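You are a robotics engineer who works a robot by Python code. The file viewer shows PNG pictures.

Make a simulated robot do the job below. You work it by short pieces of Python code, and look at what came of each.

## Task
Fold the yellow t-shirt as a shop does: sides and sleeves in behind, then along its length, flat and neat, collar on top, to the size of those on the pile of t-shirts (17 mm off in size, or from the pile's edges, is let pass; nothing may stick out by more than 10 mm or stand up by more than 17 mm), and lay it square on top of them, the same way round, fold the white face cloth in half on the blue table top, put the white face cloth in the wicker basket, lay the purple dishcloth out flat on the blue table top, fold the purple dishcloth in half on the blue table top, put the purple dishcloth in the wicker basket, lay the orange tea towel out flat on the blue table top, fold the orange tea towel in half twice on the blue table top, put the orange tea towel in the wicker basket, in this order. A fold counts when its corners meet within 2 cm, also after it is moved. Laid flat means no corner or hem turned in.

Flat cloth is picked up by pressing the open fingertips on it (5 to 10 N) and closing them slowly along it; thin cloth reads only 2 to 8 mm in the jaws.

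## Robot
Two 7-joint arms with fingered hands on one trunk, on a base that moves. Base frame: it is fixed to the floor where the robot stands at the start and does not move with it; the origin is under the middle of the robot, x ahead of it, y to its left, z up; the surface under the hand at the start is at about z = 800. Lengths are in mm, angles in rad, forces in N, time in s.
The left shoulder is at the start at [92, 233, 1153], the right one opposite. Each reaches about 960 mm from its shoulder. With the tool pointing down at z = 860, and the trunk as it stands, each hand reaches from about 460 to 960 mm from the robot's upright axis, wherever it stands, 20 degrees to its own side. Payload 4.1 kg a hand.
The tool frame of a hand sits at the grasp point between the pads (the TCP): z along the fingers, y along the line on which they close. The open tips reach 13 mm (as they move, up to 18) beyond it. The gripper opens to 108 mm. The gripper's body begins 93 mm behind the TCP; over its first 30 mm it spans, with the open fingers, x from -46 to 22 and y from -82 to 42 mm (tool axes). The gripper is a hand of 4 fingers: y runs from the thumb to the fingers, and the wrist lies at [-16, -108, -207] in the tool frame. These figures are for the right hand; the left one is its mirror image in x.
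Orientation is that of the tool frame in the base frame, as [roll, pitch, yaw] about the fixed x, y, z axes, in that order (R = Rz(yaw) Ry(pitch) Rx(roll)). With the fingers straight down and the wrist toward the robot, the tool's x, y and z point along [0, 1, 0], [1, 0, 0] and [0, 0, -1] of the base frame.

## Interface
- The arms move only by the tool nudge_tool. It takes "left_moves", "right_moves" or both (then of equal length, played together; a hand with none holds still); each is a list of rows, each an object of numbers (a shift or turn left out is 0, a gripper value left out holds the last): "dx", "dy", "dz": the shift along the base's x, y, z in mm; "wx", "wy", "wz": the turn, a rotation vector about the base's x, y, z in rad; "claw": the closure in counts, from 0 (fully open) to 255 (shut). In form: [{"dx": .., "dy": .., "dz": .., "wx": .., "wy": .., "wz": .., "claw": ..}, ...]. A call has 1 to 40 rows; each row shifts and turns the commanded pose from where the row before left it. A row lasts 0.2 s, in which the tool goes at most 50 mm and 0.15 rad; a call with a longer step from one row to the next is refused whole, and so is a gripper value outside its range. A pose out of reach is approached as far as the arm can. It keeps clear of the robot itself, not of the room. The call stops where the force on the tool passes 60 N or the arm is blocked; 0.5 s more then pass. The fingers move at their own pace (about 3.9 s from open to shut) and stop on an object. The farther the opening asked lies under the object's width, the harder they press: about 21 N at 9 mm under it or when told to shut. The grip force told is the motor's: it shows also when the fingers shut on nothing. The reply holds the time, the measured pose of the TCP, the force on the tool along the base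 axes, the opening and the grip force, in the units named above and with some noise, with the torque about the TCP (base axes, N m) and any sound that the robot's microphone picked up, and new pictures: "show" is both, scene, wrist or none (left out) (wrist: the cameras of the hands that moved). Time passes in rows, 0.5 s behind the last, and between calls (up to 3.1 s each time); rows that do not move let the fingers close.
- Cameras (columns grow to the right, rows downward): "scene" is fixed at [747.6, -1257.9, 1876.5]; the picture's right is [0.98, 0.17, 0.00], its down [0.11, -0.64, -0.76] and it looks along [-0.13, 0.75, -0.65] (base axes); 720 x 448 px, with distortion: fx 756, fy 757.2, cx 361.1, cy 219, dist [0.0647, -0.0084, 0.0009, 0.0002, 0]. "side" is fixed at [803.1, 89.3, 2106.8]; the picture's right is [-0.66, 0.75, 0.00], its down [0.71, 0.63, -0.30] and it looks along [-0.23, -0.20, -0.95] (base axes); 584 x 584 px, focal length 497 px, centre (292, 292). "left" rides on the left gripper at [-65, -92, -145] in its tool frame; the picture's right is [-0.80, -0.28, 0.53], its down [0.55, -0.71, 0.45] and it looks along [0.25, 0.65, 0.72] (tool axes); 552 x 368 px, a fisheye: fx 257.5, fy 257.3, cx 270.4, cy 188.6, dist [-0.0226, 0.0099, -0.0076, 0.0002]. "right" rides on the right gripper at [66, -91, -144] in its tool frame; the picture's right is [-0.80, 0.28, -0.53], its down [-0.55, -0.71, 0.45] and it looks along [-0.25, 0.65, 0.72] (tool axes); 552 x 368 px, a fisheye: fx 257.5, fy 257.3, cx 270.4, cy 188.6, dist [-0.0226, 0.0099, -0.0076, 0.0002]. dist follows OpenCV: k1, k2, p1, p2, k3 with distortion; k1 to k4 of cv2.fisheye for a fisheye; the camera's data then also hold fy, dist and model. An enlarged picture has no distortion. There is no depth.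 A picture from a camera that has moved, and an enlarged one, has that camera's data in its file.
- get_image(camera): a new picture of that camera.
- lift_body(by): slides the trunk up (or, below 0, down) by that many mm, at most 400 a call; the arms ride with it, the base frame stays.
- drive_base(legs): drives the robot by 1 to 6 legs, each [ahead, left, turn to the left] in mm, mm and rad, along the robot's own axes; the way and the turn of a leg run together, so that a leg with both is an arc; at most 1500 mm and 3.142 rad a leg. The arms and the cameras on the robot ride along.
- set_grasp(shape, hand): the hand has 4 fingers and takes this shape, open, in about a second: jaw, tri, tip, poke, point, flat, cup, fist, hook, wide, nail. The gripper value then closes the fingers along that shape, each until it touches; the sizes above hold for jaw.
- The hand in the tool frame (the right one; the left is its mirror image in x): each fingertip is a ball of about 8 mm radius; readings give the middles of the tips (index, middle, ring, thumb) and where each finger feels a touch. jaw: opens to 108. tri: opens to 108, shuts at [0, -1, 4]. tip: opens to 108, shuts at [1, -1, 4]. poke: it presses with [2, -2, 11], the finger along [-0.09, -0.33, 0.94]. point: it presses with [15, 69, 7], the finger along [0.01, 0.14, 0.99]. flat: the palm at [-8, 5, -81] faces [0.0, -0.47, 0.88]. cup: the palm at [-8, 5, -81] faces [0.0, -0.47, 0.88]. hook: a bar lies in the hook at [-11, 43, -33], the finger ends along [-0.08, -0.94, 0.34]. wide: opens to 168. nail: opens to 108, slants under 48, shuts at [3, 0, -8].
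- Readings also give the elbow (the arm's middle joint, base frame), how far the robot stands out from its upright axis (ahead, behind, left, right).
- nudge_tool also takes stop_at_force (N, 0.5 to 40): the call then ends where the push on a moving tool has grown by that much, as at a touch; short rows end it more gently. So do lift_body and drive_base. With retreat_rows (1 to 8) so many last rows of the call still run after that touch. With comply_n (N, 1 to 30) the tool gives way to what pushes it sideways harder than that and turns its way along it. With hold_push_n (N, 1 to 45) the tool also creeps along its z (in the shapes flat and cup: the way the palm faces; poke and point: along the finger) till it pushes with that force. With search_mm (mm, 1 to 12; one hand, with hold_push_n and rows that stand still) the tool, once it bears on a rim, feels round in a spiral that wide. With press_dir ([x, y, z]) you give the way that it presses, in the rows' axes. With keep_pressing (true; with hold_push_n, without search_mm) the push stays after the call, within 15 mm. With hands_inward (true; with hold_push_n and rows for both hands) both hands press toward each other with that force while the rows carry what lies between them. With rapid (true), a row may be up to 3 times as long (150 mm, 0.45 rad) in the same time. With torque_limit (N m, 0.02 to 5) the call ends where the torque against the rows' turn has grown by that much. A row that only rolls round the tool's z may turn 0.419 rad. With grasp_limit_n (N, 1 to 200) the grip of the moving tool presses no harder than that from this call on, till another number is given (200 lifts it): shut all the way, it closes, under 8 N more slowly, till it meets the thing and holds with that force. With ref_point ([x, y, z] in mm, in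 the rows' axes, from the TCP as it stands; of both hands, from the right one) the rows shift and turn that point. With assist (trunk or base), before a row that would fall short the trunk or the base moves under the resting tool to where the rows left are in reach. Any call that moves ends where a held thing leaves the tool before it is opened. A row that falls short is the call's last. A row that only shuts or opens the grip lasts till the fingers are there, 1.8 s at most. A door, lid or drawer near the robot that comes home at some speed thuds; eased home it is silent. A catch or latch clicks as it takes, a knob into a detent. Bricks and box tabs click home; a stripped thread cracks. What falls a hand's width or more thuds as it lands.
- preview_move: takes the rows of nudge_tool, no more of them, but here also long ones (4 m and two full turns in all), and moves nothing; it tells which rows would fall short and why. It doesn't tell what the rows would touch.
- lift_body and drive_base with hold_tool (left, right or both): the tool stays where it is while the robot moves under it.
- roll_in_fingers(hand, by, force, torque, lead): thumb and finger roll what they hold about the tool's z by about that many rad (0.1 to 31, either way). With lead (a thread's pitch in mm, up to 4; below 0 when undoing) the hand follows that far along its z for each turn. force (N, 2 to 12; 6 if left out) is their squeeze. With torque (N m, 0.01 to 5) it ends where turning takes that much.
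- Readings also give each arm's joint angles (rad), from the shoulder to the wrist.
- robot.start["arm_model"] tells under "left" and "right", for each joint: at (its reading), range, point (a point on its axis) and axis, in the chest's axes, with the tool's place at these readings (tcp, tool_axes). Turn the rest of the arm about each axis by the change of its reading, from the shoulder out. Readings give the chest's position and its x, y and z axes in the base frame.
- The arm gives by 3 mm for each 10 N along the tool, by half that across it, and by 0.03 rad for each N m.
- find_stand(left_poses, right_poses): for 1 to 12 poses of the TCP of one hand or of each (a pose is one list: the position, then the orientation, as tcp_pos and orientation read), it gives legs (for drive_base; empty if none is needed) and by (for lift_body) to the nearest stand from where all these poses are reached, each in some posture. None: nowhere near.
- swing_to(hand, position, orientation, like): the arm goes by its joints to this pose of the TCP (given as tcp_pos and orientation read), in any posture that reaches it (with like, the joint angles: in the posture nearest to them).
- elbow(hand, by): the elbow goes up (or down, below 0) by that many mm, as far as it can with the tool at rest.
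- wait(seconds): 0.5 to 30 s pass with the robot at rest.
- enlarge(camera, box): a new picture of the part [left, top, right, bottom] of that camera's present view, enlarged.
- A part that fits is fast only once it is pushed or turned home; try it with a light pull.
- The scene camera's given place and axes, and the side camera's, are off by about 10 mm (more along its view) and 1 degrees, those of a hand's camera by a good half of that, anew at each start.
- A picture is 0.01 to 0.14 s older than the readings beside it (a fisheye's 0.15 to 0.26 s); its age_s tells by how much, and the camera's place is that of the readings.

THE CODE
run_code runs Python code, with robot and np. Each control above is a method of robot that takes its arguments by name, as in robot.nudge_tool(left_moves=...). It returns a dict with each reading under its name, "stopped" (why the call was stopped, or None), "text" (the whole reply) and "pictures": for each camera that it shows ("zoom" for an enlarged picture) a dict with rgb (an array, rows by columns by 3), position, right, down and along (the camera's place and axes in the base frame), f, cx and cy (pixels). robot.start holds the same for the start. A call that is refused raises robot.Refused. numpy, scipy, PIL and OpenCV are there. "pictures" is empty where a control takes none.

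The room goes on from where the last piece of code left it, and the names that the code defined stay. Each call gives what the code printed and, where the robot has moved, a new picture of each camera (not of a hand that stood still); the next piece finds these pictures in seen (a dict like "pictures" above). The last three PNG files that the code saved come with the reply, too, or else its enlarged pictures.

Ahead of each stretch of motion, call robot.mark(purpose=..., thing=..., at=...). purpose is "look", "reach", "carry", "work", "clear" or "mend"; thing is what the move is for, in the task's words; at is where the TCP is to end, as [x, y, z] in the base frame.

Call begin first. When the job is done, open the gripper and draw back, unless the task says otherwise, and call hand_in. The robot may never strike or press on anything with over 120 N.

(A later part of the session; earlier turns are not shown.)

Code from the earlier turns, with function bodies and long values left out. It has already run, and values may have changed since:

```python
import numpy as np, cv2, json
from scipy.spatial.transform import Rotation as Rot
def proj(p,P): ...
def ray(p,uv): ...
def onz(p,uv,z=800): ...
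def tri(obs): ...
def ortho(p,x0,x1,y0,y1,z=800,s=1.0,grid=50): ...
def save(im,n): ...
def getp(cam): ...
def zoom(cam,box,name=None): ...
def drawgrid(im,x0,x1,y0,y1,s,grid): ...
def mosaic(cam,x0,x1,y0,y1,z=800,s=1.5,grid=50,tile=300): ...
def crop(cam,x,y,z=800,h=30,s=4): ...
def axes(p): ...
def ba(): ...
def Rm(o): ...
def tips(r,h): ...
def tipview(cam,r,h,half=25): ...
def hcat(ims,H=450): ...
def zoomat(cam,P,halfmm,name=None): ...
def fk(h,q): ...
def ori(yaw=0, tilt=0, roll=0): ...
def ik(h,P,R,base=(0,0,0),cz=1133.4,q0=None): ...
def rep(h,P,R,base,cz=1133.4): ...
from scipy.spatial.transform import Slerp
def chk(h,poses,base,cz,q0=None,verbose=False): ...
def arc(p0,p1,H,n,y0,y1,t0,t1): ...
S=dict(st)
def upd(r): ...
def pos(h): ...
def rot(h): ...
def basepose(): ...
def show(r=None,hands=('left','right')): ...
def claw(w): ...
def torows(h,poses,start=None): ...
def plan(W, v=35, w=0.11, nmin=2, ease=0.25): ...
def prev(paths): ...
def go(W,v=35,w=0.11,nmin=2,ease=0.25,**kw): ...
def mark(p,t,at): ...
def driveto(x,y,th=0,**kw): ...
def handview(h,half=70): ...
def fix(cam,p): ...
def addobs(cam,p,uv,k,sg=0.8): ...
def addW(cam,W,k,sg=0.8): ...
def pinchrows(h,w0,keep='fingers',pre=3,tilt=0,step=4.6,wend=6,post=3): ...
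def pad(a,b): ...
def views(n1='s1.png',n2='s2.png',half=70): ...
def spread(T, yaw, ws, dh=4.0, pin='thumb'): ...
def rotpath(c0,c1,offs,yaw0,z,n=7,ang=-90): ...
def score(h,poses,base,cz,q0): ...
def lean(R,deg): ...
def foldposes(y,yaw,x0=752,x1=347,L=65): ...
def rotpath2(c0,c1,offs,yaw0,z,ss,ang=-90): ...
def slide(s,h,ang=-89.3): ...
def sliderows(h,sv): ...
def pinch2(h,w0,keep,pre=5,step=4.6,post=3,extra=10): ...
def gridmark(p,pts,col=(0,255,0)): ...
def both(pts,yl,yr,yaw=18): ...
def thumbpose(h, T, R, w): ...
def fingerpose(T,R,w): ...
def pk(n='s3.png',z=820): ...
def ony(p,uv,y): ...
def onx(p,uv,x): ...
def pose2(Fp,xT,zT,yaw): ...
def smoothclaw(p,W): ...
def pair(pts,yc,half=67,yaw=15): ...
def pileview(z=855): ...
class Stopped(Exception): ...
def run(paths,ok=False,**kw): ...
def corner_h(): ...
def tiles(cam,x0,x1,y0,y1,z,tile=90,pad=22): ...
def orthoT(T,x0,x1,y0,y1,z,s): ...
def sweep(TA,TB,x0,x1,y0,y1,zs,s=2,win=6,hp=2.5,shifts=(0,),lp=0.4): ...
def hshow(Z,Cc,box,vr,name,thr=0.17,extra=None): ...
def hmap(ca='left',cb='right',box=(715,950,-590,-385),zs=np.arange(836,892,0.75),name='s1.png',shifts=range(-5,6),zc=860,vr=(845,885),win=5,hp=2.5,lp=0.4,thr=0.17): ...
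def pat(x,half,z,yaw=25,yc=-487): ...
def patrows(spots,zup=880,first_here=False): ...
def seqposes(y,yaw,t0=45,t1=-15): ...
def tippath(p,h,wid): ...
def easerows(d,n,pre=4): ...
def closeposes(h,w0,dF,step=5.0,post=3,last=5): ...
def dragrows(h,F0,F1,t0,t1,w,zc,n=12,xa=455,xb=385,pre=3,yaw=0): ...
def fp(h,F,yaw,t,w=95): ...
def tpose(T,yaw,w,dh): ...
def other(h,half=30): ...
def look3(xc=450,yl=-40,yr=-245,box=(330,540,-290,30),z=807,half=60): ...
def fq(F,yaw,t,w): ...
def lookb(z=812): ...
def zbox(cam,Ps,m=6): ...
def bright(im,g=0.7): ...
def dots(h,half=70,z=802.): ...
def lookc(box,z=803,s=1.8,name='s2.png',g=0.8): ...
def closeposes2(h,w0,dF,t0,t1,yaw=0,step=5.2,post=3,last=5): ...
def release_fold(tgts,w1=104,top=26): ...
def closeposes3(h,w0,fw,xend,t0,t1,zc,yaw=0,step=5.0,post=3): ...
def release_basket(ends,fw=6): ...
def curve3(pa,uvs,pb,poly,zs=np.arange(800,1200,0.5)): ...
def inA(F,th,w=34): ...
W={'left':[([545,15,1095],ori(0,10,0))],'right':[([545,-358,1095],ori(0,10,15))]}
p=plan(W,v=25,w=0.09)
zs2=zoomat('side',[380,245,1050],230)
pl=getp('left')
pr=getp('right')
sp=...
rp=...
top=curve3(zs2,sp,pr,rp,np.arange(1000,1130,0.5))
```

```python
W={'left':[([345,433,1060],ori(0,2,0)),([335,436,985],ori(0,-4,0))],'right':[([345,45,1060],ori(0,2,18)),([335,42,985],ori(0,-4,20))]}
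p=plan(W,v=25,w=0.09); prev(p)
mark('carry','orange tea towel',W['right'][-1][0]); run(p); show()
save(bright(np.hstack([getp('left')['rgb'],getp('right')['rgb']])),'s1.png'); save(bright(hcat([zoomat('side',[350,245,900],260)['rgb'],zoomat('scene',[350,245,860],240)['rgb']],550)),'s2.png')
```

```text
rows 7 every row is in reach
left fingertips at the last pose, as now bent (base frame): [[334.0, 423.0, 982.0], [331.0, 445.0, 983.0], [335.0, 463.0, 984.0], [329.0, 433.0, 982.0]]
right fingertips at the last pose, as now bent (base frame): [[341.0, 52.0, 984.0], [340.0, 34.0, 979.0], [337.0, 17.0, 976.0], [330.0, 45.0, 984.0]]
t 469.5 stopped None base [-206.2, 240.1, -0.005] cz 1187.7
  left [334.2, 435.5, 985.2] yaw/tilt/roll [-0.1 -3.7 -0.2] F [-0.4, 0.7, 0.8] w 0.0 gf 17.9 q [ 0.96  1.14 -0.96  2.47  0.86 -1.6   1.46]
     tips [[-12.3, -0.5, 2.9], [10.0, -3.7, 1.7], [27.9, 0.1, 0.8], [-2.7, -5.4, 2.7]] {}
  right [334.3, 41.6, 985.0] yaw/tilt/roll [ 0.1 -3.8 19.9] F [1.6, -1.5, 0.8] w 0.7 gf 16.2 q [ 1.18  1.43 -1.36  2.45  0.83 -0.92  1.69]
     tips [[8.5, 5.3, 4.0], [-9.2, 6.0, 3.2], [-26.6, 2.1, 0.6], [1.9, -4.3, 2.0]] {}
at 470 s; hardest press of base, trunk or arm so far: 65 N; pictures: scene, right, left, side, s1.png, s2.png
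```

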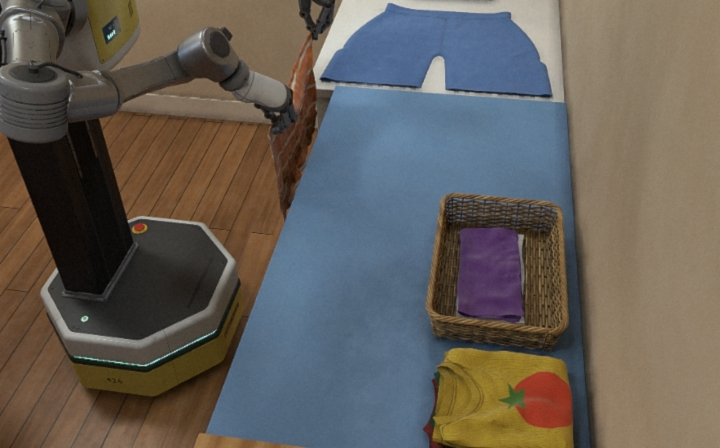

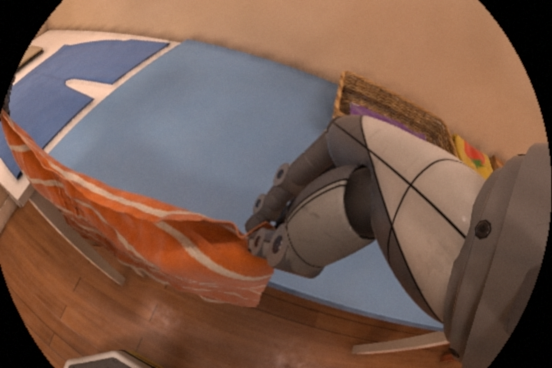

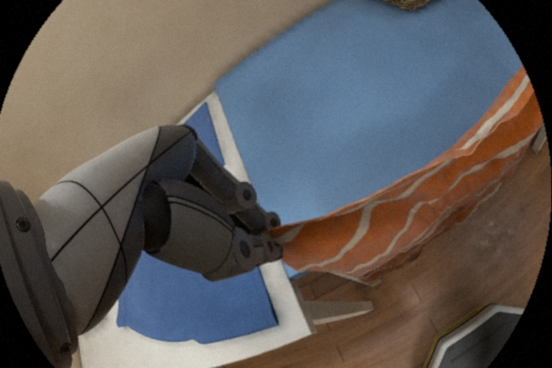

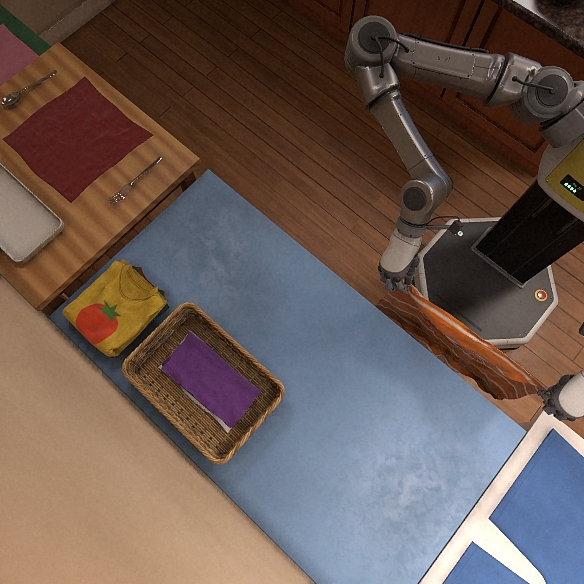

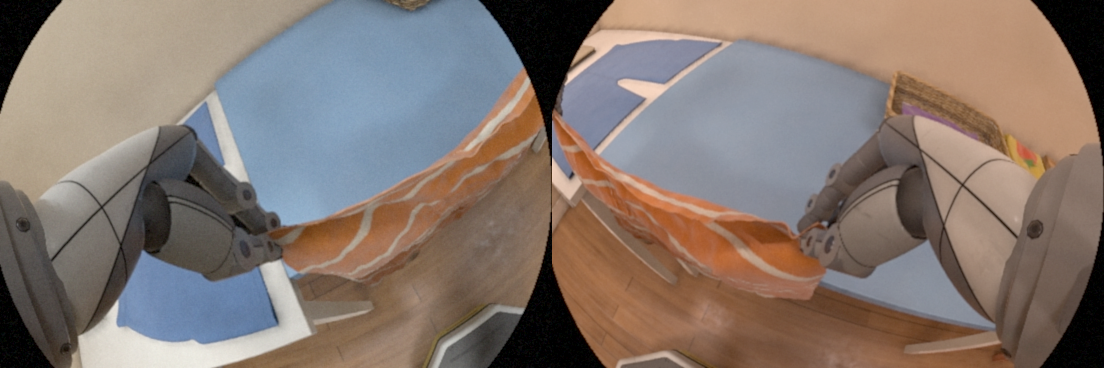

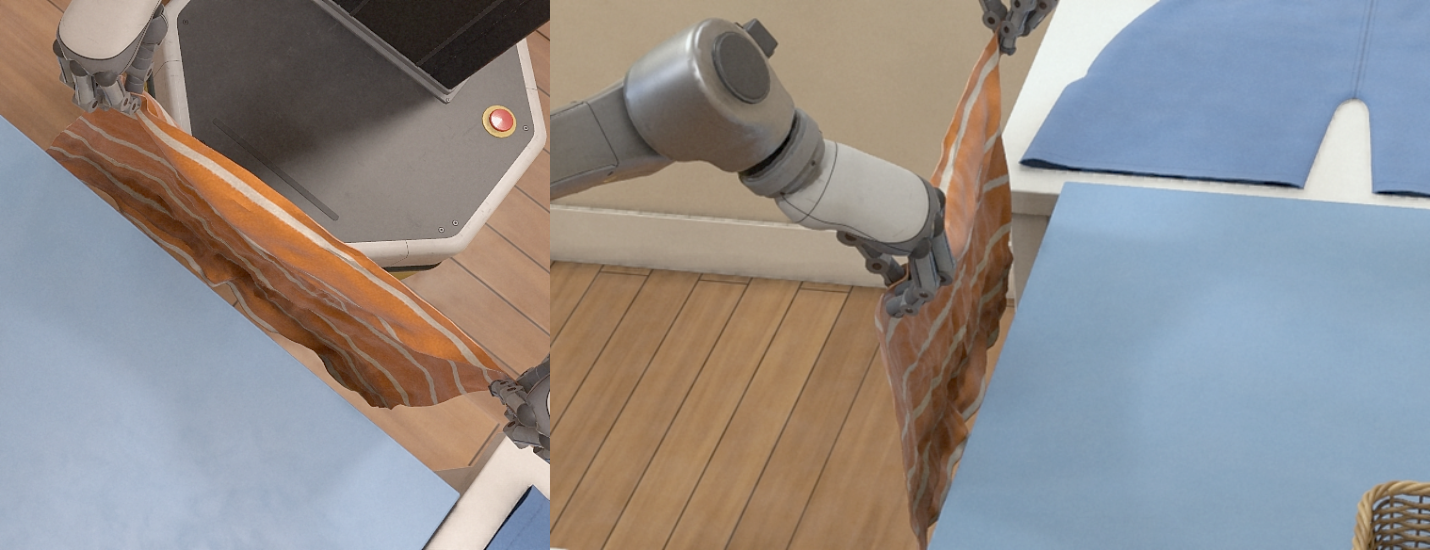

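```python
W={'left':[([420,438,925],ori(0,-9,0)),([520,439,872],ori(0,-14,0)),([610,439,848],ori(0,-16,0))],'right':[([420,40,925],ori(-6,-9,15)),([520,39,872],ori(-13,-14,9)),([610,39,848],ori(-18,-16,4))]}
p=plan(W,v=26,w=0.09); prev(p)
mark('carry','orange tea towel',W['right'][-1][0]); run(p); show()
save(bright(np.hstack([getp('left')['rgb'],getp('right')['rgb']])),'s1.png'); save(bright(hcat([zoomat('side',[500,245,820],270)['rgb'],zoomat('scene',[500,245,820],190)['rgb']],550)),'s2.png')
```

```text
rows 16 every row is in reach
left fingertips at the last pose, as now bent (base frame): [[610.0, 427.0, 844.0], [606.0, 449.0, 846.0], [610.0, 467.0, 846.0], [605.0, 437.0, 846.0]]
right fingertips at the last pose, as now bent (base frame): [[618.0, 47.0, 843.0], [612.0, 29.0, 843.0], [605.0, 13.0, 846.0], [607.0, 43.0, 847.0]]
t 475.5 stopped None base [-206.2, 240.1, -0.005] cz 1178.8
  left [610.8, 438.9, 847.2] yaw/tilt/roll [  0.4 -16.2   0.3] F [-0.6, -0.2, 0.9] w 0.0 gf 18.2 q [ 1.19  0.58 -1.1   1.06  1.07 -1.22  0.73]
     tips [[-11.0, -0.3, 4.6], [10.0, -3.7, 1.7], [27.9, 0.1, 0.8], [-2.1, -4.5, 2.7]] {}
  right [611.1, 39.5, 848.1] yaw/tilt/roll [-18.2 -16.2   4.2] F [-0.3, -1.0, 0.2] w 0.0 gf 16.2 q [ 1.35  0.65 -1.48  1.12  1.27 -1.07  1.2 ]
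     tips [[8.2, 6.4, 5.6], [-9.7, 4.3, 2.5], [-27.2, 2.9, 0.1], [1.9, -4.3, 2.0]] {}
at 476 s; hardest press of base, trunk or arm so far: 65 N; pictures: scene, right, left, side, s1.png, s2.png
```

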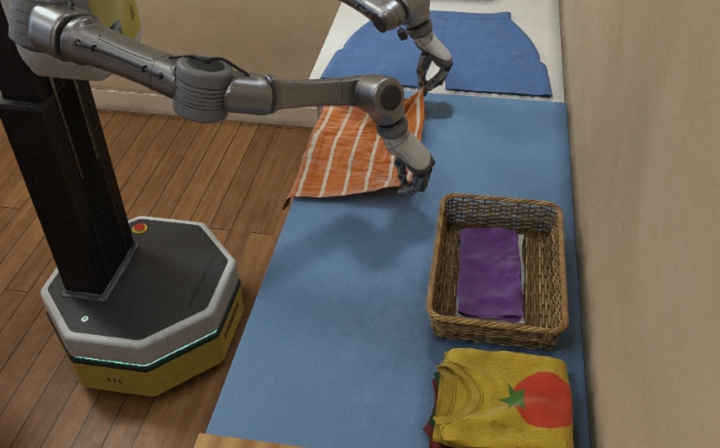

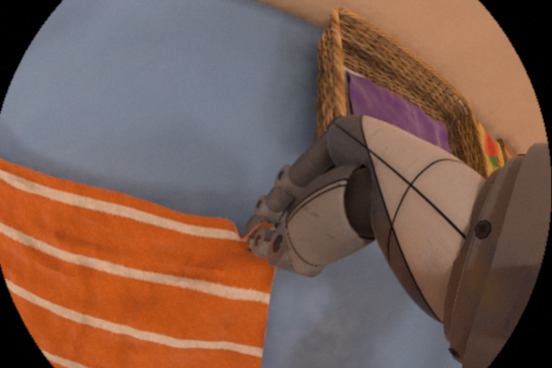

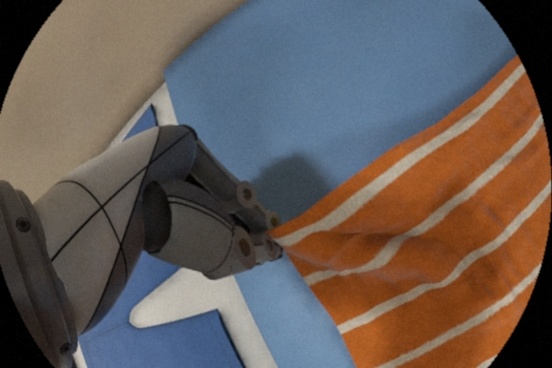

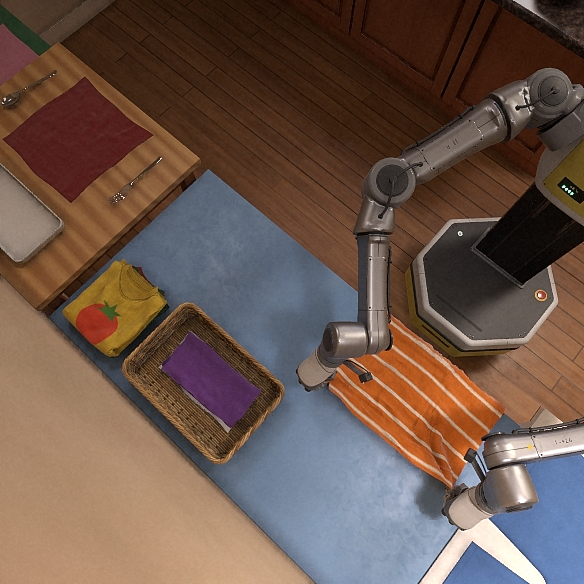

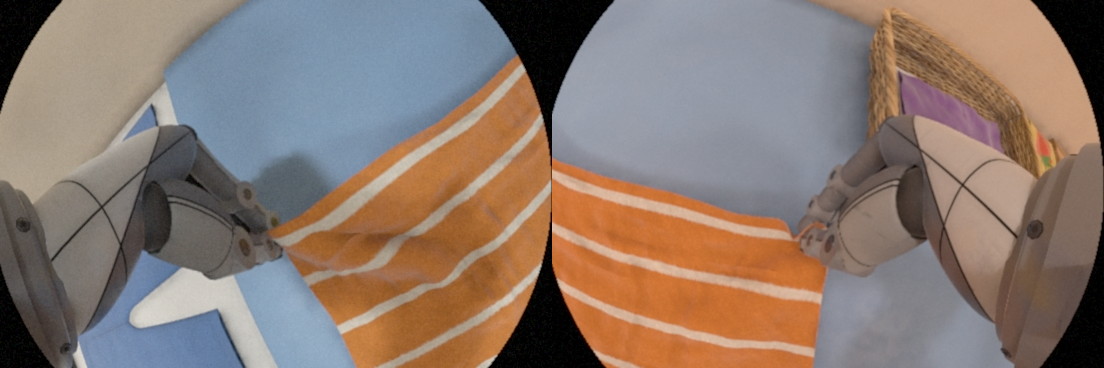

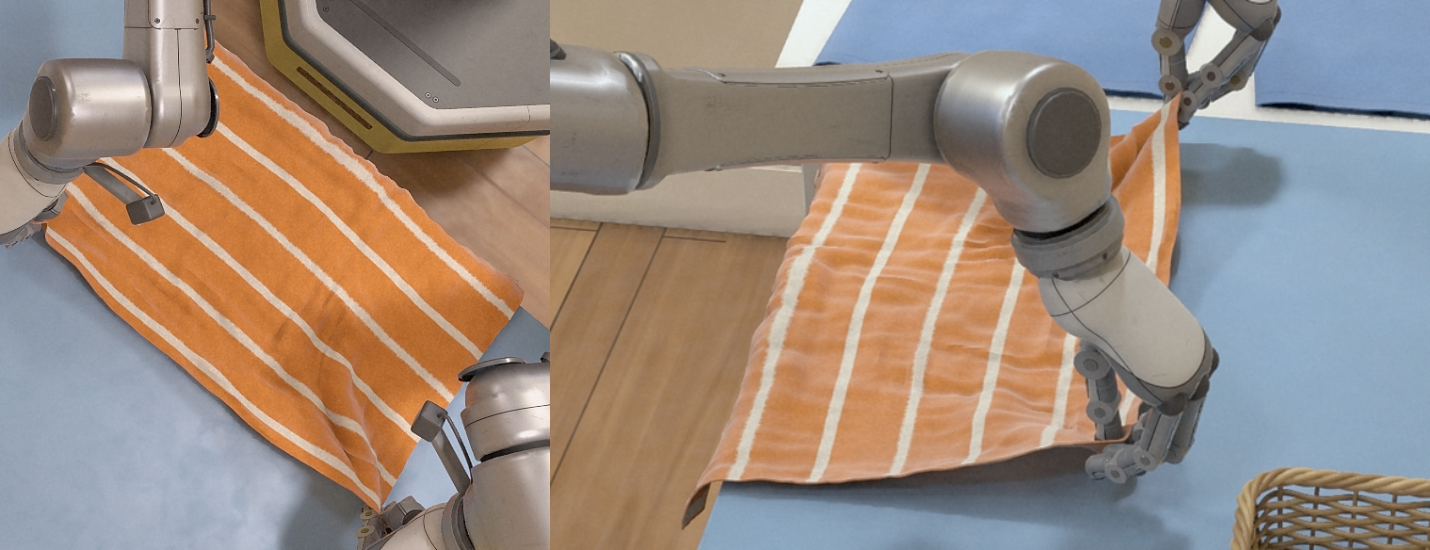

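```python
mark('carry','orange tea towel',[732,66,848])
driveto(-85,266,0); show()
save(bright(np.hstack([zoomat('left',pos('left'),50)['rgb'],zoomat('right',pos('right'),50)['rgb']])),'s1.png'); lookc((380,800,20,520),z=803,s=1.3)
```

```text
t 477.6 stopped None base [-83.5, 264.6, 0.0] cz 1178.8
  left [732.3, 468.2, 847.5] yaw/tilt/roll [  0.7 -16.2   0.3] F [-1.2, 0.2, 0.5] w 0.0 gf 17.8 q [ 1.19  0.58 -1.1   1.06  1.07 -1.22  0.73]
     tips [[-13.0, 0.1, 4.5], [10.0, -3.7, 1.7], [27.9, 0.1, 0.8], [-2.1, -4.5, 2.7]] {}
  right [734.7, 69.1, 848.2] yaw/tilt/roll [-17.9 -16.2   4.2] F [1.8, -2.1, 0.5] w 0.0 gf 15.5 q [ 1.35  0.65 -1.48  1.12  1.27 -1.07  1.2 ]
     tips [[8.2, 6.4, 5.6], [-9.7, 4.3, 2.5], [-27.2, 2.9, 0.1], [1.9, -4.3, 2.0]] {}
at 478 s; hardest press of base, trunk or arm so far: 65 N; pictures: scene, right, left, side, s1.png, s2.png
```

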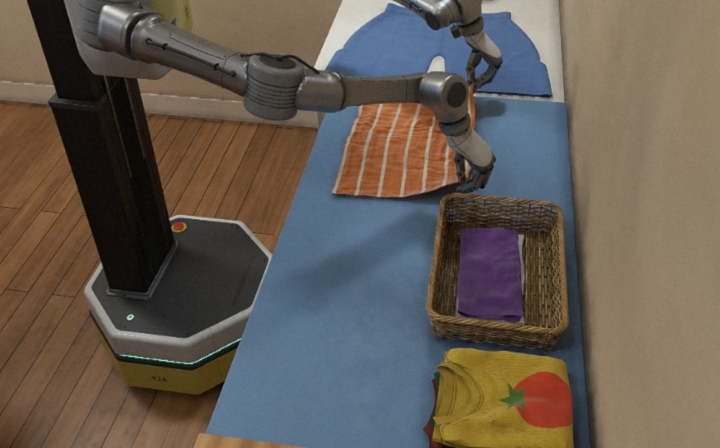

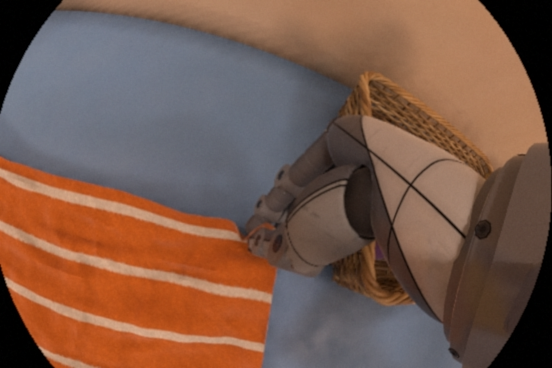

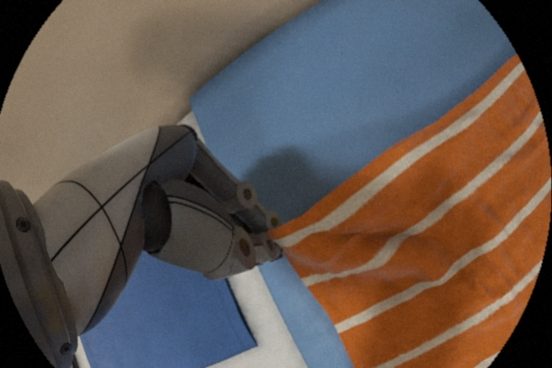

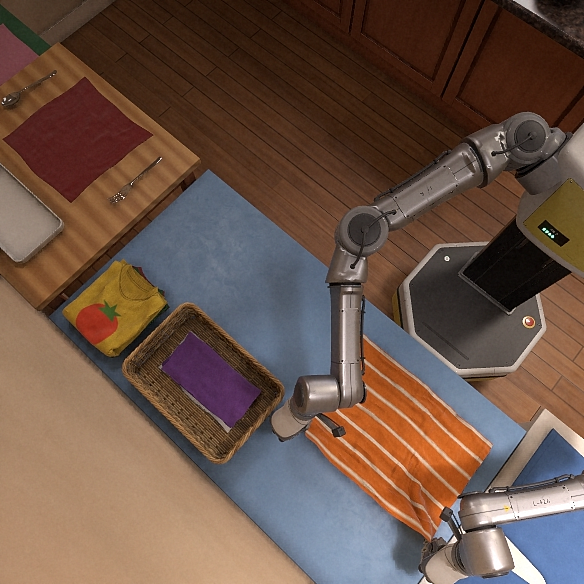

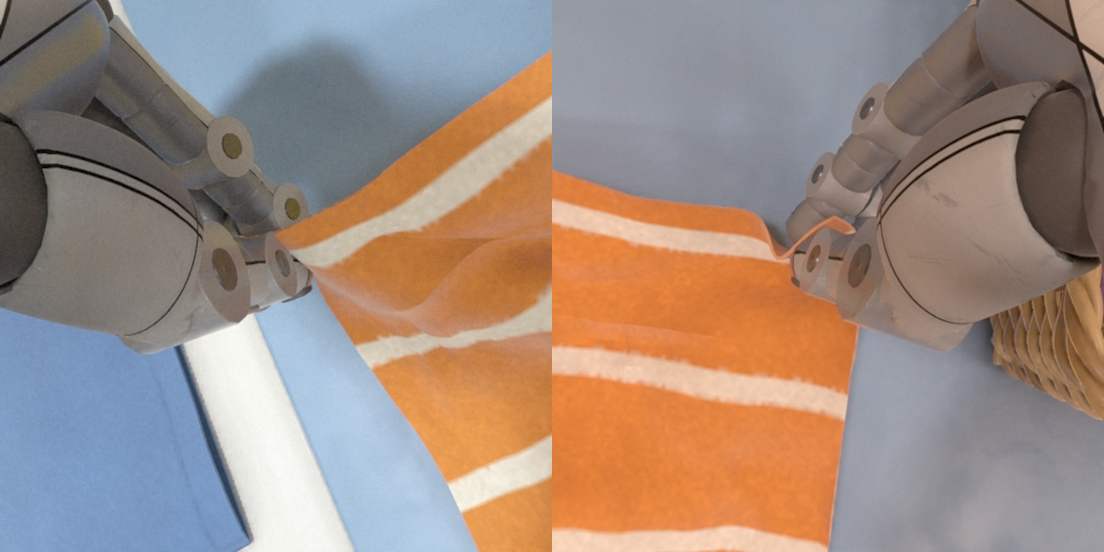

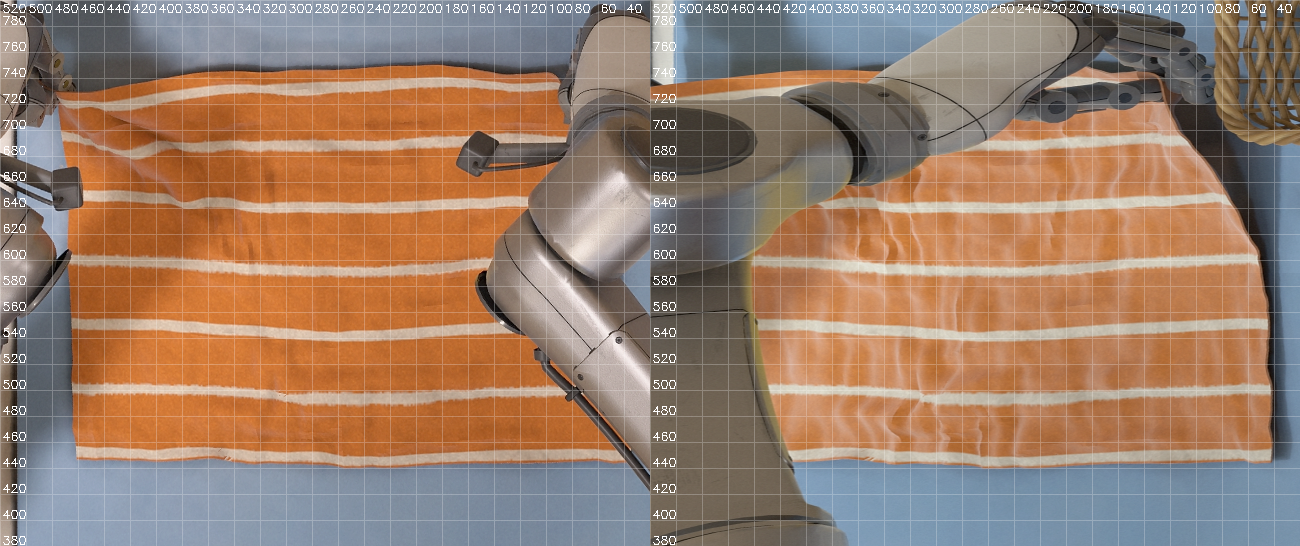

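```python
def rotposes(c0,c1,offs,yaws,n=10,z=814.,tilt=-1,dth=-90,cmid=None):
    out={h:[] for h in offs}
    for u in np.linspace(0,1,n):
        th=dth*u; c=np.array(c0)+(np.array(c1)-np.array(c0))*u; M=Rot.from_euler('z',th,degrees=True).as_matrix()[:2,:2]
        for h in offs: out[h].append((np.r_[c+M@np.array(offs[h],float),z],ori(yaws[h]+th,tilt)))
    return out
cz=S['chest position'][2]
for base in ((-83.5,264.6,0),):
  for offs in ({'left':(-40,135),'right':(40,-135)},{'left':(-70,125),'right':(70,-125)}):
    for h,ys in (('left',(15,25,35,45)),('right',(45,55,65,75))):
      for y0 in ys:
        pp=rotposes((598,253),(565,240),offs,{'left':y0,'right':y0})[h]
        q=np.array(S[h+'_joint angles']); print(offs[h],h,y0,score(h,pp,base,cz,q),'|',rep(h,*pp[0],base,cz)[18:],'|',rep(h,*pp[-1],base,cz)[18:])
```

```text
(-40, 135) left 15 (np.float64(0.47), 0) | 0 m=0.57(j6) q=[ 1.1  0.8 -1.4  1.9  0.5 -1.4  1.8] el=[ 321  687 1075] | 0 m=0.73(j2) q=[ 1.3  0.3 -1.1  0.8  1.7 -1.  -0.8] el=[ 377  514 1091]
(-40, 135) left 25 (np.float64(0.42), 0) | 0 m=0.49(j6) q=[ 1.1  0.7 -1.5  1.9  0.6 -1.5  2. ] el=[ 336  671 1091] | 0 m=0.79(j2) q=[ 1.2  0.4 -1.1  1.   1.5 -0.9 -0.5] el=[ 372  542 1080]
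(-40, 135) left 35 (np.float64(0.4), 0) | 0 m=0.38(j6) q=[ 1.2  0.7 -1.5  1.9  0.7 -1.6  2.1] el=[ 343  654 1089] | 0 m=0.86(j2) q=[ 1.3  0.5 -1.3  1.1  1.5 -0.7 -0.1] el=[ 375  561 1102]
(-40, 135) left 45 (np.float64(0.38), 0) | 0 m=0.30(j6) q=[ 1.2  0.7 -1.5  1.8  0.8 -1.7  2.3] el=[ 352  637 1095] | 0 m=0.88(j2) q=[ 1.2  0.5 -1.4  1.2  1.3 -0.7  0.2] el=[ 372  571 1095]
(40, -135) right 45 (np.float64(0.21), 0) | 0 m=0.94(j4) q=[ 0.9  0.8 -1.   1.6  1.1 -0.9  0.2] el=[ 299 -170 1041] | 0 m=0.23(j7) q=[ 1.4  0.6 -1.8  2.2  0.9 -1.8  2.8] el=[ 378  -56 1144]
(40, -135) right 55 (np.float64(0.27), 0) | 0 m=1.00(j4) q=[ 1.   0.8 -1.   1.5  1.3 -0.9 -0.1] el=[ 307 -168 1056] | 0 m=0.22(j6) q=[ 1.3  0.6 -1.7  2.2  0.8 -1.8  2.6] el=[ 368  -80 1120]
(40, -135) right 65 (np.float64(0.24), 0) | 0 m=1.03(j6) q=[ 1.   0.7 -1.   1.4  1.4 -1.  -0.4] el=[ 312 -156 1052] | 0 m=0.22(j6) q=[ 1.2  0.6 -1.7  2.2  0.6 -1.8  2.3] el=[ 350 -105 1085]
(40, -135) right 75 (np.float64(0.27), 0) | 0 m=0.96(j6) q=[ 1.   0.7 -1.   1.3  1.6 -1.  -0.7] el=[ 323 -144 1060] | 0 m=0.27(j6) q=[ 1.1  0.7 -1.6  2.2  0.5 -1.7  2.1] el=[ 331 -127 1059]
(-70, 125) left 15 (np.float64(0.42), 0) | 0 m=0.50(j4) q=[ 1.1  0.8 -1.5  2.   0.5 -1.5  1.9] el=[ 321  688 1076] | 0 m=0.83(j2) q=[ 1.2  0.4 -1.1  0.9  1.7 -1.  -0.7] el=[ 371  556 1082]
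(-70, 125) left 25 (np.float64(0.38), 0) | 0 m=0.43(j6) q=[ 1.2  0.7 -1.5  2.   0.6 -1.6  2.1] el=[ 336  670 1092] | 0 m=0.88(j2) q=[ 1.2  0.5 -1.1  1.1  1.5 -0.9 -0.4] el=[ 364  578 1076]
(-70, 125) left 35 (np.float64(0.38), 0) | 0 m=0.36(j6) q=[ 1.2  0.7 -1.6  2.   0.7 -1.6  2.2] el=[ 348  652 1105] | 0 m=0.92(j2) q=[ 1.2  0.5 -1.2  1.2  1.4 -0.8 -0.1] el=[ 361  594 1077]
(-70, 125) left 45 (np.float64(0.35), 0) | 0 m=0.31(j6) q=[ 1.3  0.7 -1.6  1.9  0.8 -1.7  2.4] el=[ 359  634 1118] | 0 m=0.97(j2) q=[ 1.2  0.6 -1.4  1.3  1.3 -0.7  0.3] el=[ 366  603 1103]
(70, -125) right 45 (np.float64(0.25), 0) | 0 m=1.08(j4) q=[ 1.   0.7 -1.1  1.4  1.2 -0.9  0.1] el=[ 321 -147 1059] | 0 m=0.22(j6) q=[ 1.3  0.6 -1.7  2.2  0.9 -1.8  2.7] el=[ 367  -92 1133]
(70, -125) right 55 (np.float64(0.22), 0) | 0 m=1.12(j2) q=[ 1.1  0.7 -1.2  1.4  1.4 -0.8 -0.2] el=[ 331 -143 1080] | 0 m=0.18(j6) q=[ 1.2  0.7 -1.6  2.2  0.7 -1.8  2.4] el=[ 346 -118 1090]
(70, -125) right 65 (np.float64(0.26), 0) | 0 m=1.06(j6) q=[ 1.1  0.7 -1.   1.3  1.5 -0.9 -0.5] el=[ 334 -128 1068] | 0 m=0.23(j6) q=[ 1.1  0.7 -1.6  2.2  0.5 -1.8  2.2] el=[ 329 -138 1069]
(70, -125) right 75 (np.float64(0.26), 0) | 0 m=0.96(j6) q=[ 1.1  0.6 -1.   1.2  1.6 -1.1 -0.8] el=[ 343 -110 1071] | 0 m=0.27(j4) q=[ 1.   0.7 -1.5  2.2  0.4 -1.7  2. ] el=[ 309 -157 1046]
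at 478 s; hardest press of base, trunk or arm so far: 65 N; pictures: none, as the robot has not moved
```

```python
W={'left':[([737,468,821],ori(0,-18,0))],'right':[([738,69,821],ori(-18,-18,0))]}
mark('carry','orange tea towel',W['right'][-1][0]); go(W,v=10,ease=0.3)
def release2(yaws,tgts,w1=95,top=60):
    p={}
    for h in tgts:
        d=np.array([np.cos(np.radians(yaws[h])),np.sin(np.radians(yaws[h])),0]); T=tips(S,h)[3].copy(); T[:2]=(pos(h)-8*d)[:2]; out=[]
        for w,t,dz in zip([8,14,20,26,32,38,44],[-16,-13,-10,-8,-6,-5,-4],[3,5,7,9,13,20,32]): out.append(thumbpose(h,T+[0,0,dz]+d*dz*0.25,ori(yaws[h],t),w))
        P,R,_=out[-1]; tg=tgts[h]; n=12
        for u in np.arange(1,n+1)/n:
            a=u*u*(3-2*u); Q=P+(tg[0]-P)*a; Q[2]+=top*np.sin(np.pi*min(1,u*1.0))**1*(1-u)*1.2
            out.append((Q,Slerp([0,1],Rot.from_matrix([R,tg[1]]))(a).as_matrix(),claw(w1)))
        p[h]=out
    return p
tg={'left':(np.array([558,388,880.]),ori(30,-1)),'right':(np.array([638,118,880.]),ori(60,-1))}
p=release2({'left':0,'right':-18},tg,top=30)
for h in p: print(max(np.linalg.norm([r['wx'],r['wy'],r['wz']]) for r in torows(h,p[h])), np.round([a[0] for a in p[h]])[::3])
```

```text
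0.06516144949277909 [[742. 468. 823.]
 [753. 468. 829.]
 [767. 468. 853.]
 [735. 456. 876.]
 [663. 428. 884.]
 [591. 400. 882.]
 [558. 388. 880.]]
0.168695895326472 [[743.  68. 823.]
 [753.  65. 829.]
 [767.  60. 853.]
 [747.  69. 876.]
 [702.  89. 885.]
 [658. 109. 882.]
 [638. 118. 880.]]
at 479 s; hardest press of base, trunk or arm so far: 65 N; pictures: scene, right, left, side
```

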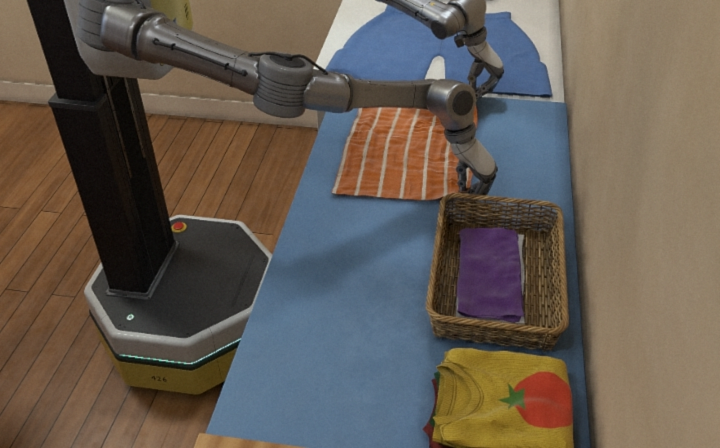

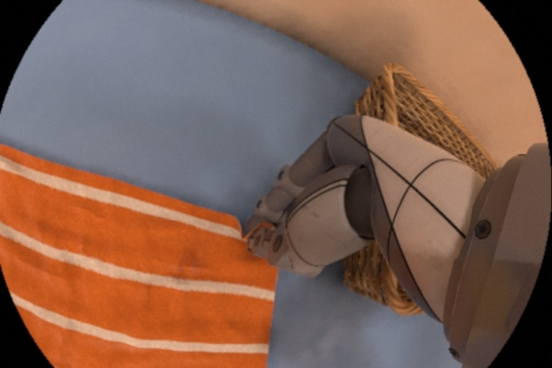

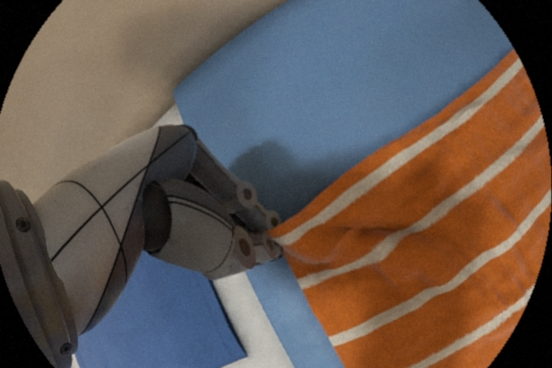

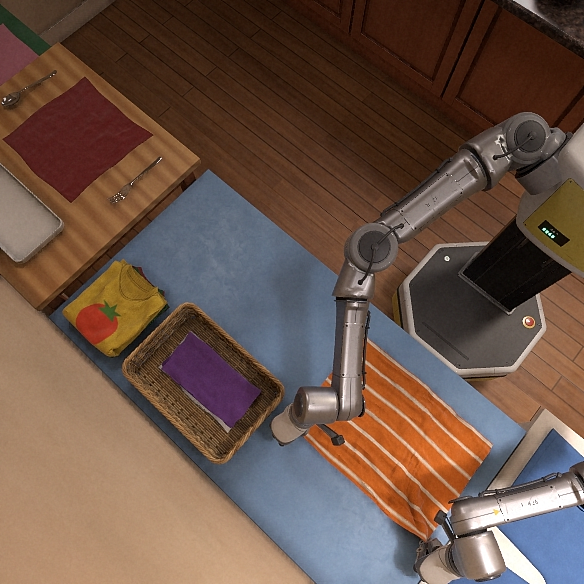

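```python
def release2(yaws,tgts,w1=95,top=30,n=14):
    p={}
    for h in tgts:
        y0,y1=yaws[h]; d=np.array([np.cos(np.radians(y0)),np.sin(np.radians(y0)),0]); T=tips(S,h)[3].copy(); T[:2]=(pos(h)-8*d)[:2]; out=[]
        for i,(w,t,dz) in enumerate(zip([8,14,20,26,32,38,44],[-16,-13,-10,-8,-6,-5,-4],[3,5,7,9,13,20,32])): out.append(thumbpose(h,T+[0,0,dz]+d*dz*0.25,ori(y0+(y1-y0)*i/6,t),w))
        P,R,_=out[-1]; tg=tgts[h]
        for u in np.arange(1,n+1)/n:
            a=u*u*(3-2*u); Q=P+(tg[0]-P)*a; Q[2]+=top*np.sin(np.pi*u)*(1-u)*1.6
            out.append((Q,Slerp([0,1],Rot.from_matrix([R,tg[1]]))(a).as_matrix(),claw(w1)))
        p[h]=out
    return p
p=release2({'left':(0,0),'right':(-18,-4)},tg); prev(p)
mark('clear','orange tea towel',tg['right'][0]); run(p); show()
lookc((380,800,20,520),z=803,s=1.3)
save(bright(np.hstack([getp('left')['rgb'],getp('right')['rgb']])),'s1.png')
save(bright(hcat([zoomat('scene',[745,460,805],45)['rgb'],zoomat('side',[745,460,805],60)['rgb'],zoomat('side',[745,50,805],60)['rgb']],420)),'s3.png')
```

```text
rows 21 every row is in reach
left fingertips at the last pose, as now bent (base frame): [[564.0, 376.0, 876.0], [549.0, 394.0, 878.0], [544.0, 412.0, 879.0], [555.0, 384.0, 877.0]]
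right fingertips at the last pose, as now bent (base frame): [[633.0, 127.0, 875.0], [648.0, 117.0, 877.0], [661.0, 106.0, 880.0], [633.0, 115.0, 878.0]]
t 483.8 stopped None base [-83.5, 264.6, 0.0] cz 1181.9
  left [557.2, 387.7, 880.6] yaw/tilt/roll [30.1 -0.9  0.2] F [-0.7, 0.6, 0.2] w 93.5 gf 0.0 q [ 0.96  0.64 -1.1   1.97  0.53 -1.87  1.8 ]
     tips [[-9.9, 55.5, 4.3], [9.7, 54.7, 3.3], [28.2, 54.8, 0.8], [6.9, -55.1, 2.2]] {}
  right [636.8, 117.5, 879.7] yaw/tilt/roll [60.  -1.1  0.2] F [0.5, -2.0, 0.1] w 98.3 gf 0.2 q [ 1.31  0.92 -1.42  1.6   1.63 -0.7  -0.16]
     tips [[9.9, 54.9, 4.8], [-10.4, 55.7, 4.8], [-28.4, 55.2, 1.2], [-7.5, -54.9, 3.5]] {}
at 484 s; hardest press of base, trunk or arm so far: 65 N; pictures: scene, right, left, side, s2.png, s1.png, s3.png
```

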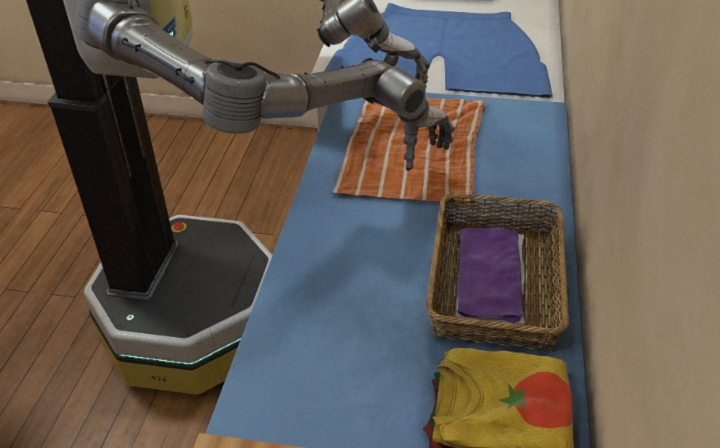

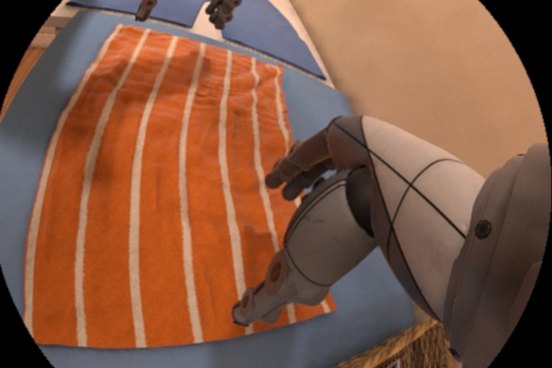

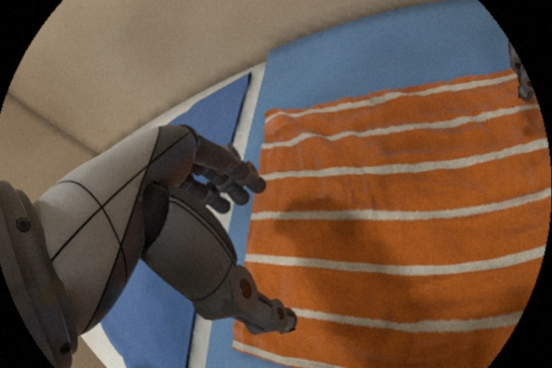

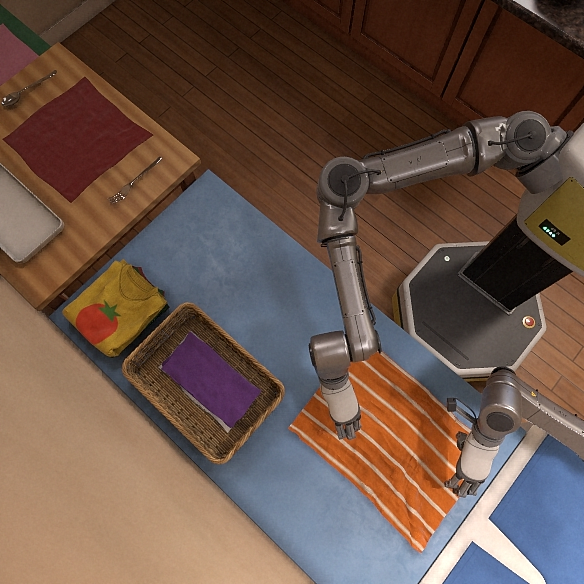

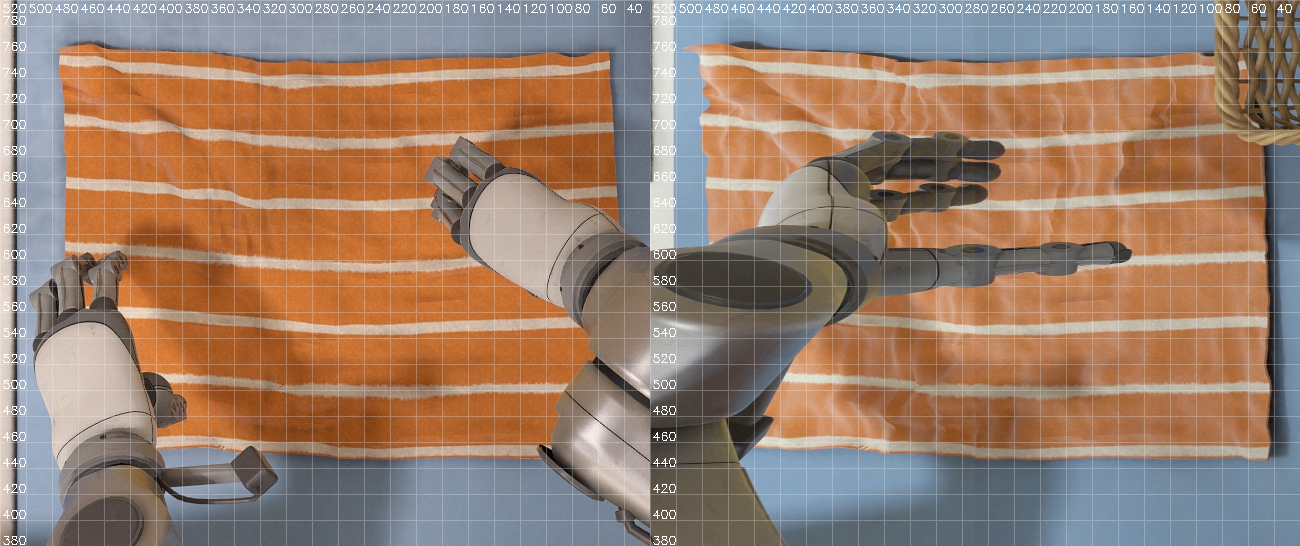

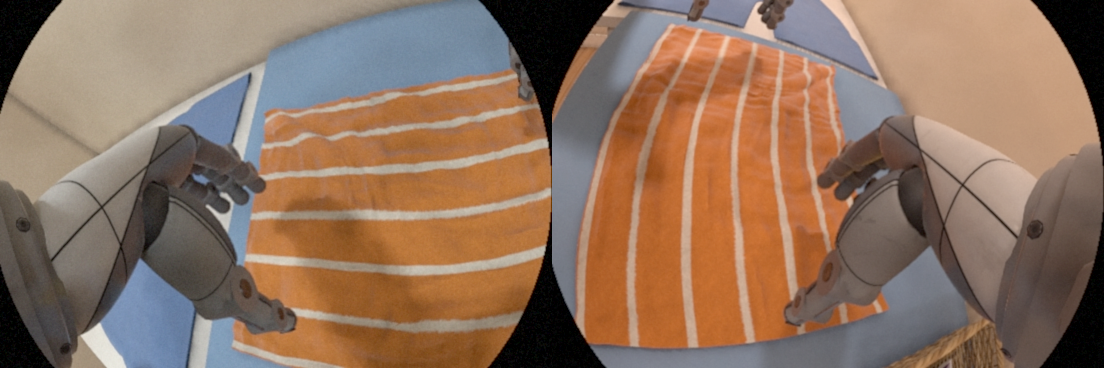

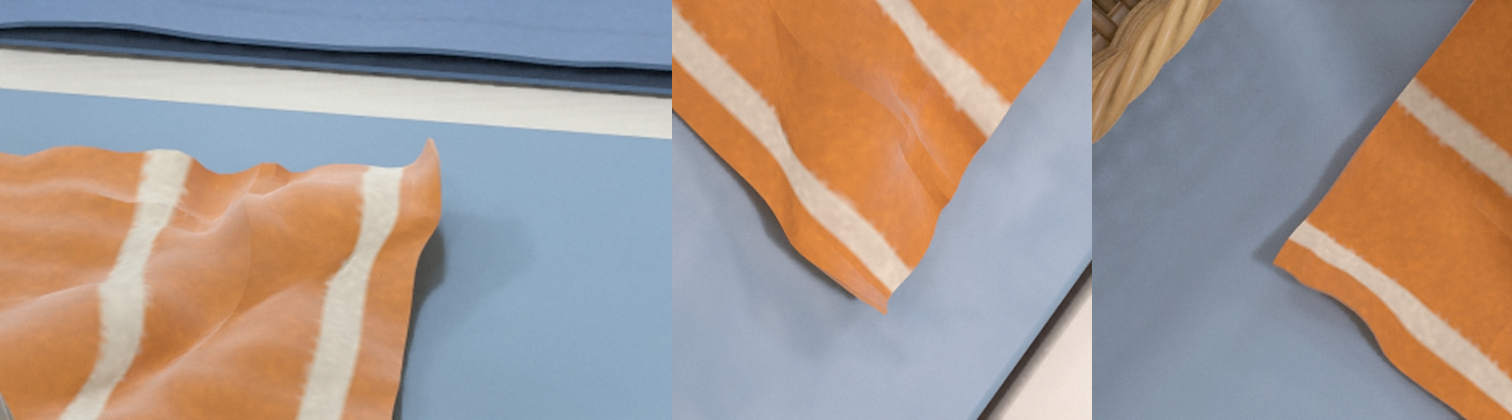

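```python
zc=zoomat('scene',[745,460,805],45); zs2=zoomat('side',[745,460,805],60); zl=zoomat('left',[745,460,805],50)
save(bright(np.hstack([zl['rgb'],zs2['rgb'][:552]])),'s1.png'); save(bright(zc['rgb']),'s2.png')
print(tri([(zc,(430*450/420,139*450/420)),(zs2,((885-672)*584/420,313*584/420))]))
Z,Cc=hmap('side','scene',box=(440,780,30,490),zs=np.arange(796,826,0.75),name='s3.png',zc=804,vr=(798,822))
```

```text
(array([763.09426723, 471.75263311, 816.86085737]), [np.float64(0.05473088493355275), np.float64(0.05473088493354997)])
shift scores [0.184 0.219 0.256 0.299 0.343 0.367 0.351 0.309 0.266 0.226 0.189]
at 484 s; hardest press of base, trunk or arm so far: 65 N; pictures: s1.png, s2.png
```

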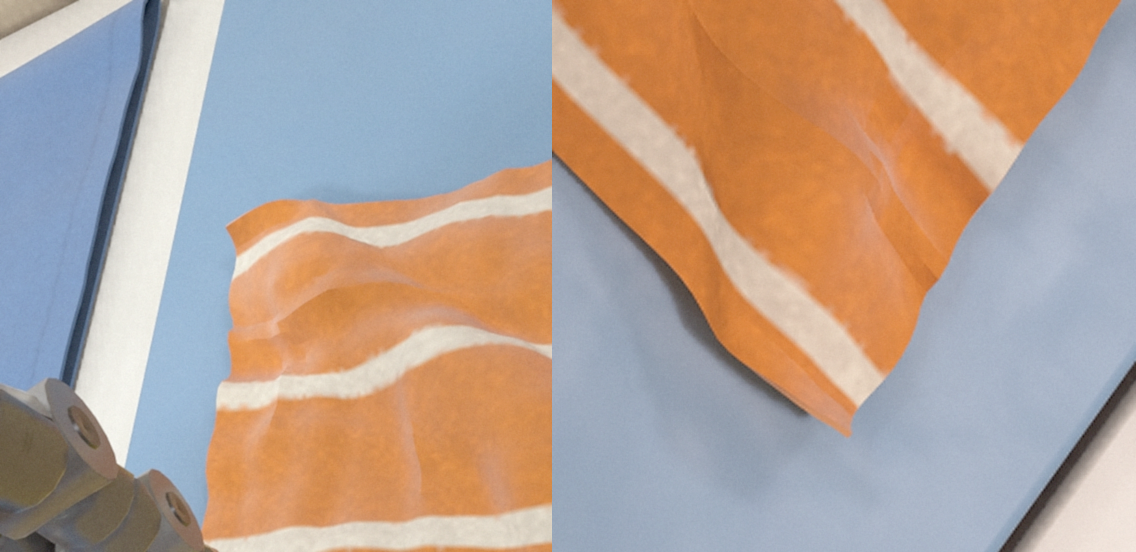

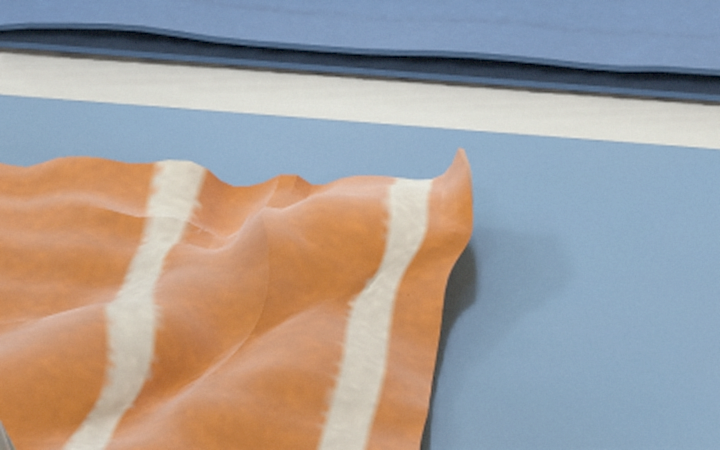

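```python
F=np.array([758.,458.,822.]); P,R=fp('left',F,30,-7,94)
print(P,rep('left',P,R,basepose(),S['chest position'][2]))
mark('work','orange tea towel',P-[0,0,12])
go({'left':[(P+[-25,-8,32],R),(P,R)]},v=32)
upd(robot.nudge_tool(left_moves=[dict(dx=0.)]*7,hold_push_n=5,press_dir=[0,0,-1])); show(hands=('left',)); print(tips(S,'left'))
save(bright(np.hstack([zoomat('left',[750,460,805],50)['rgb'],zoomat('side',[745,460,805],60)['rgb'][:552]])),'s1.png'); save(bright(zoomat('scene',[745,460,805],45)['rgb']),'s2.png')
```

```text
[711.14580779 430.94871952 832.67299849] l [711 431 833] e=0 m=0.72(j6) q=[ 1.2  0.6 -1.4  1.3  0.9 -1.3  1.6] el=[ 364  610 1106]
t 487.7 stopped None base [-83.5, 264.6, 0.0] cz 1179.0
  left [711.3, 431.3, 825.7] yaw/tilt/roll [30.1 -7.3  0.2] F [-0.3, 0.1, 0.9] w 93.5 gf 0.1 q [ 1.09  0.53 -1.1   1.26  0.68 -1.43  1.46]
     tips [[-9.9, 55.5, 4.3], [9.7, 54.7, 3.3], [28.2, 54.8, 0.8], [6.9, -55.1, 2.2]] {}
[[763.40274106 450.09030219 814.34311144]
 [753.00074711 466.7116845  815.49557492]
 [744.08985916 482.92104484 818.0180168 ]
 [660.31929288 409.7151352  830.549857  ]]
at 488 s; hardest press of base, trunk or arm so far: 65 N; pictures: scene, left, side, s1.png, s2.png
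```

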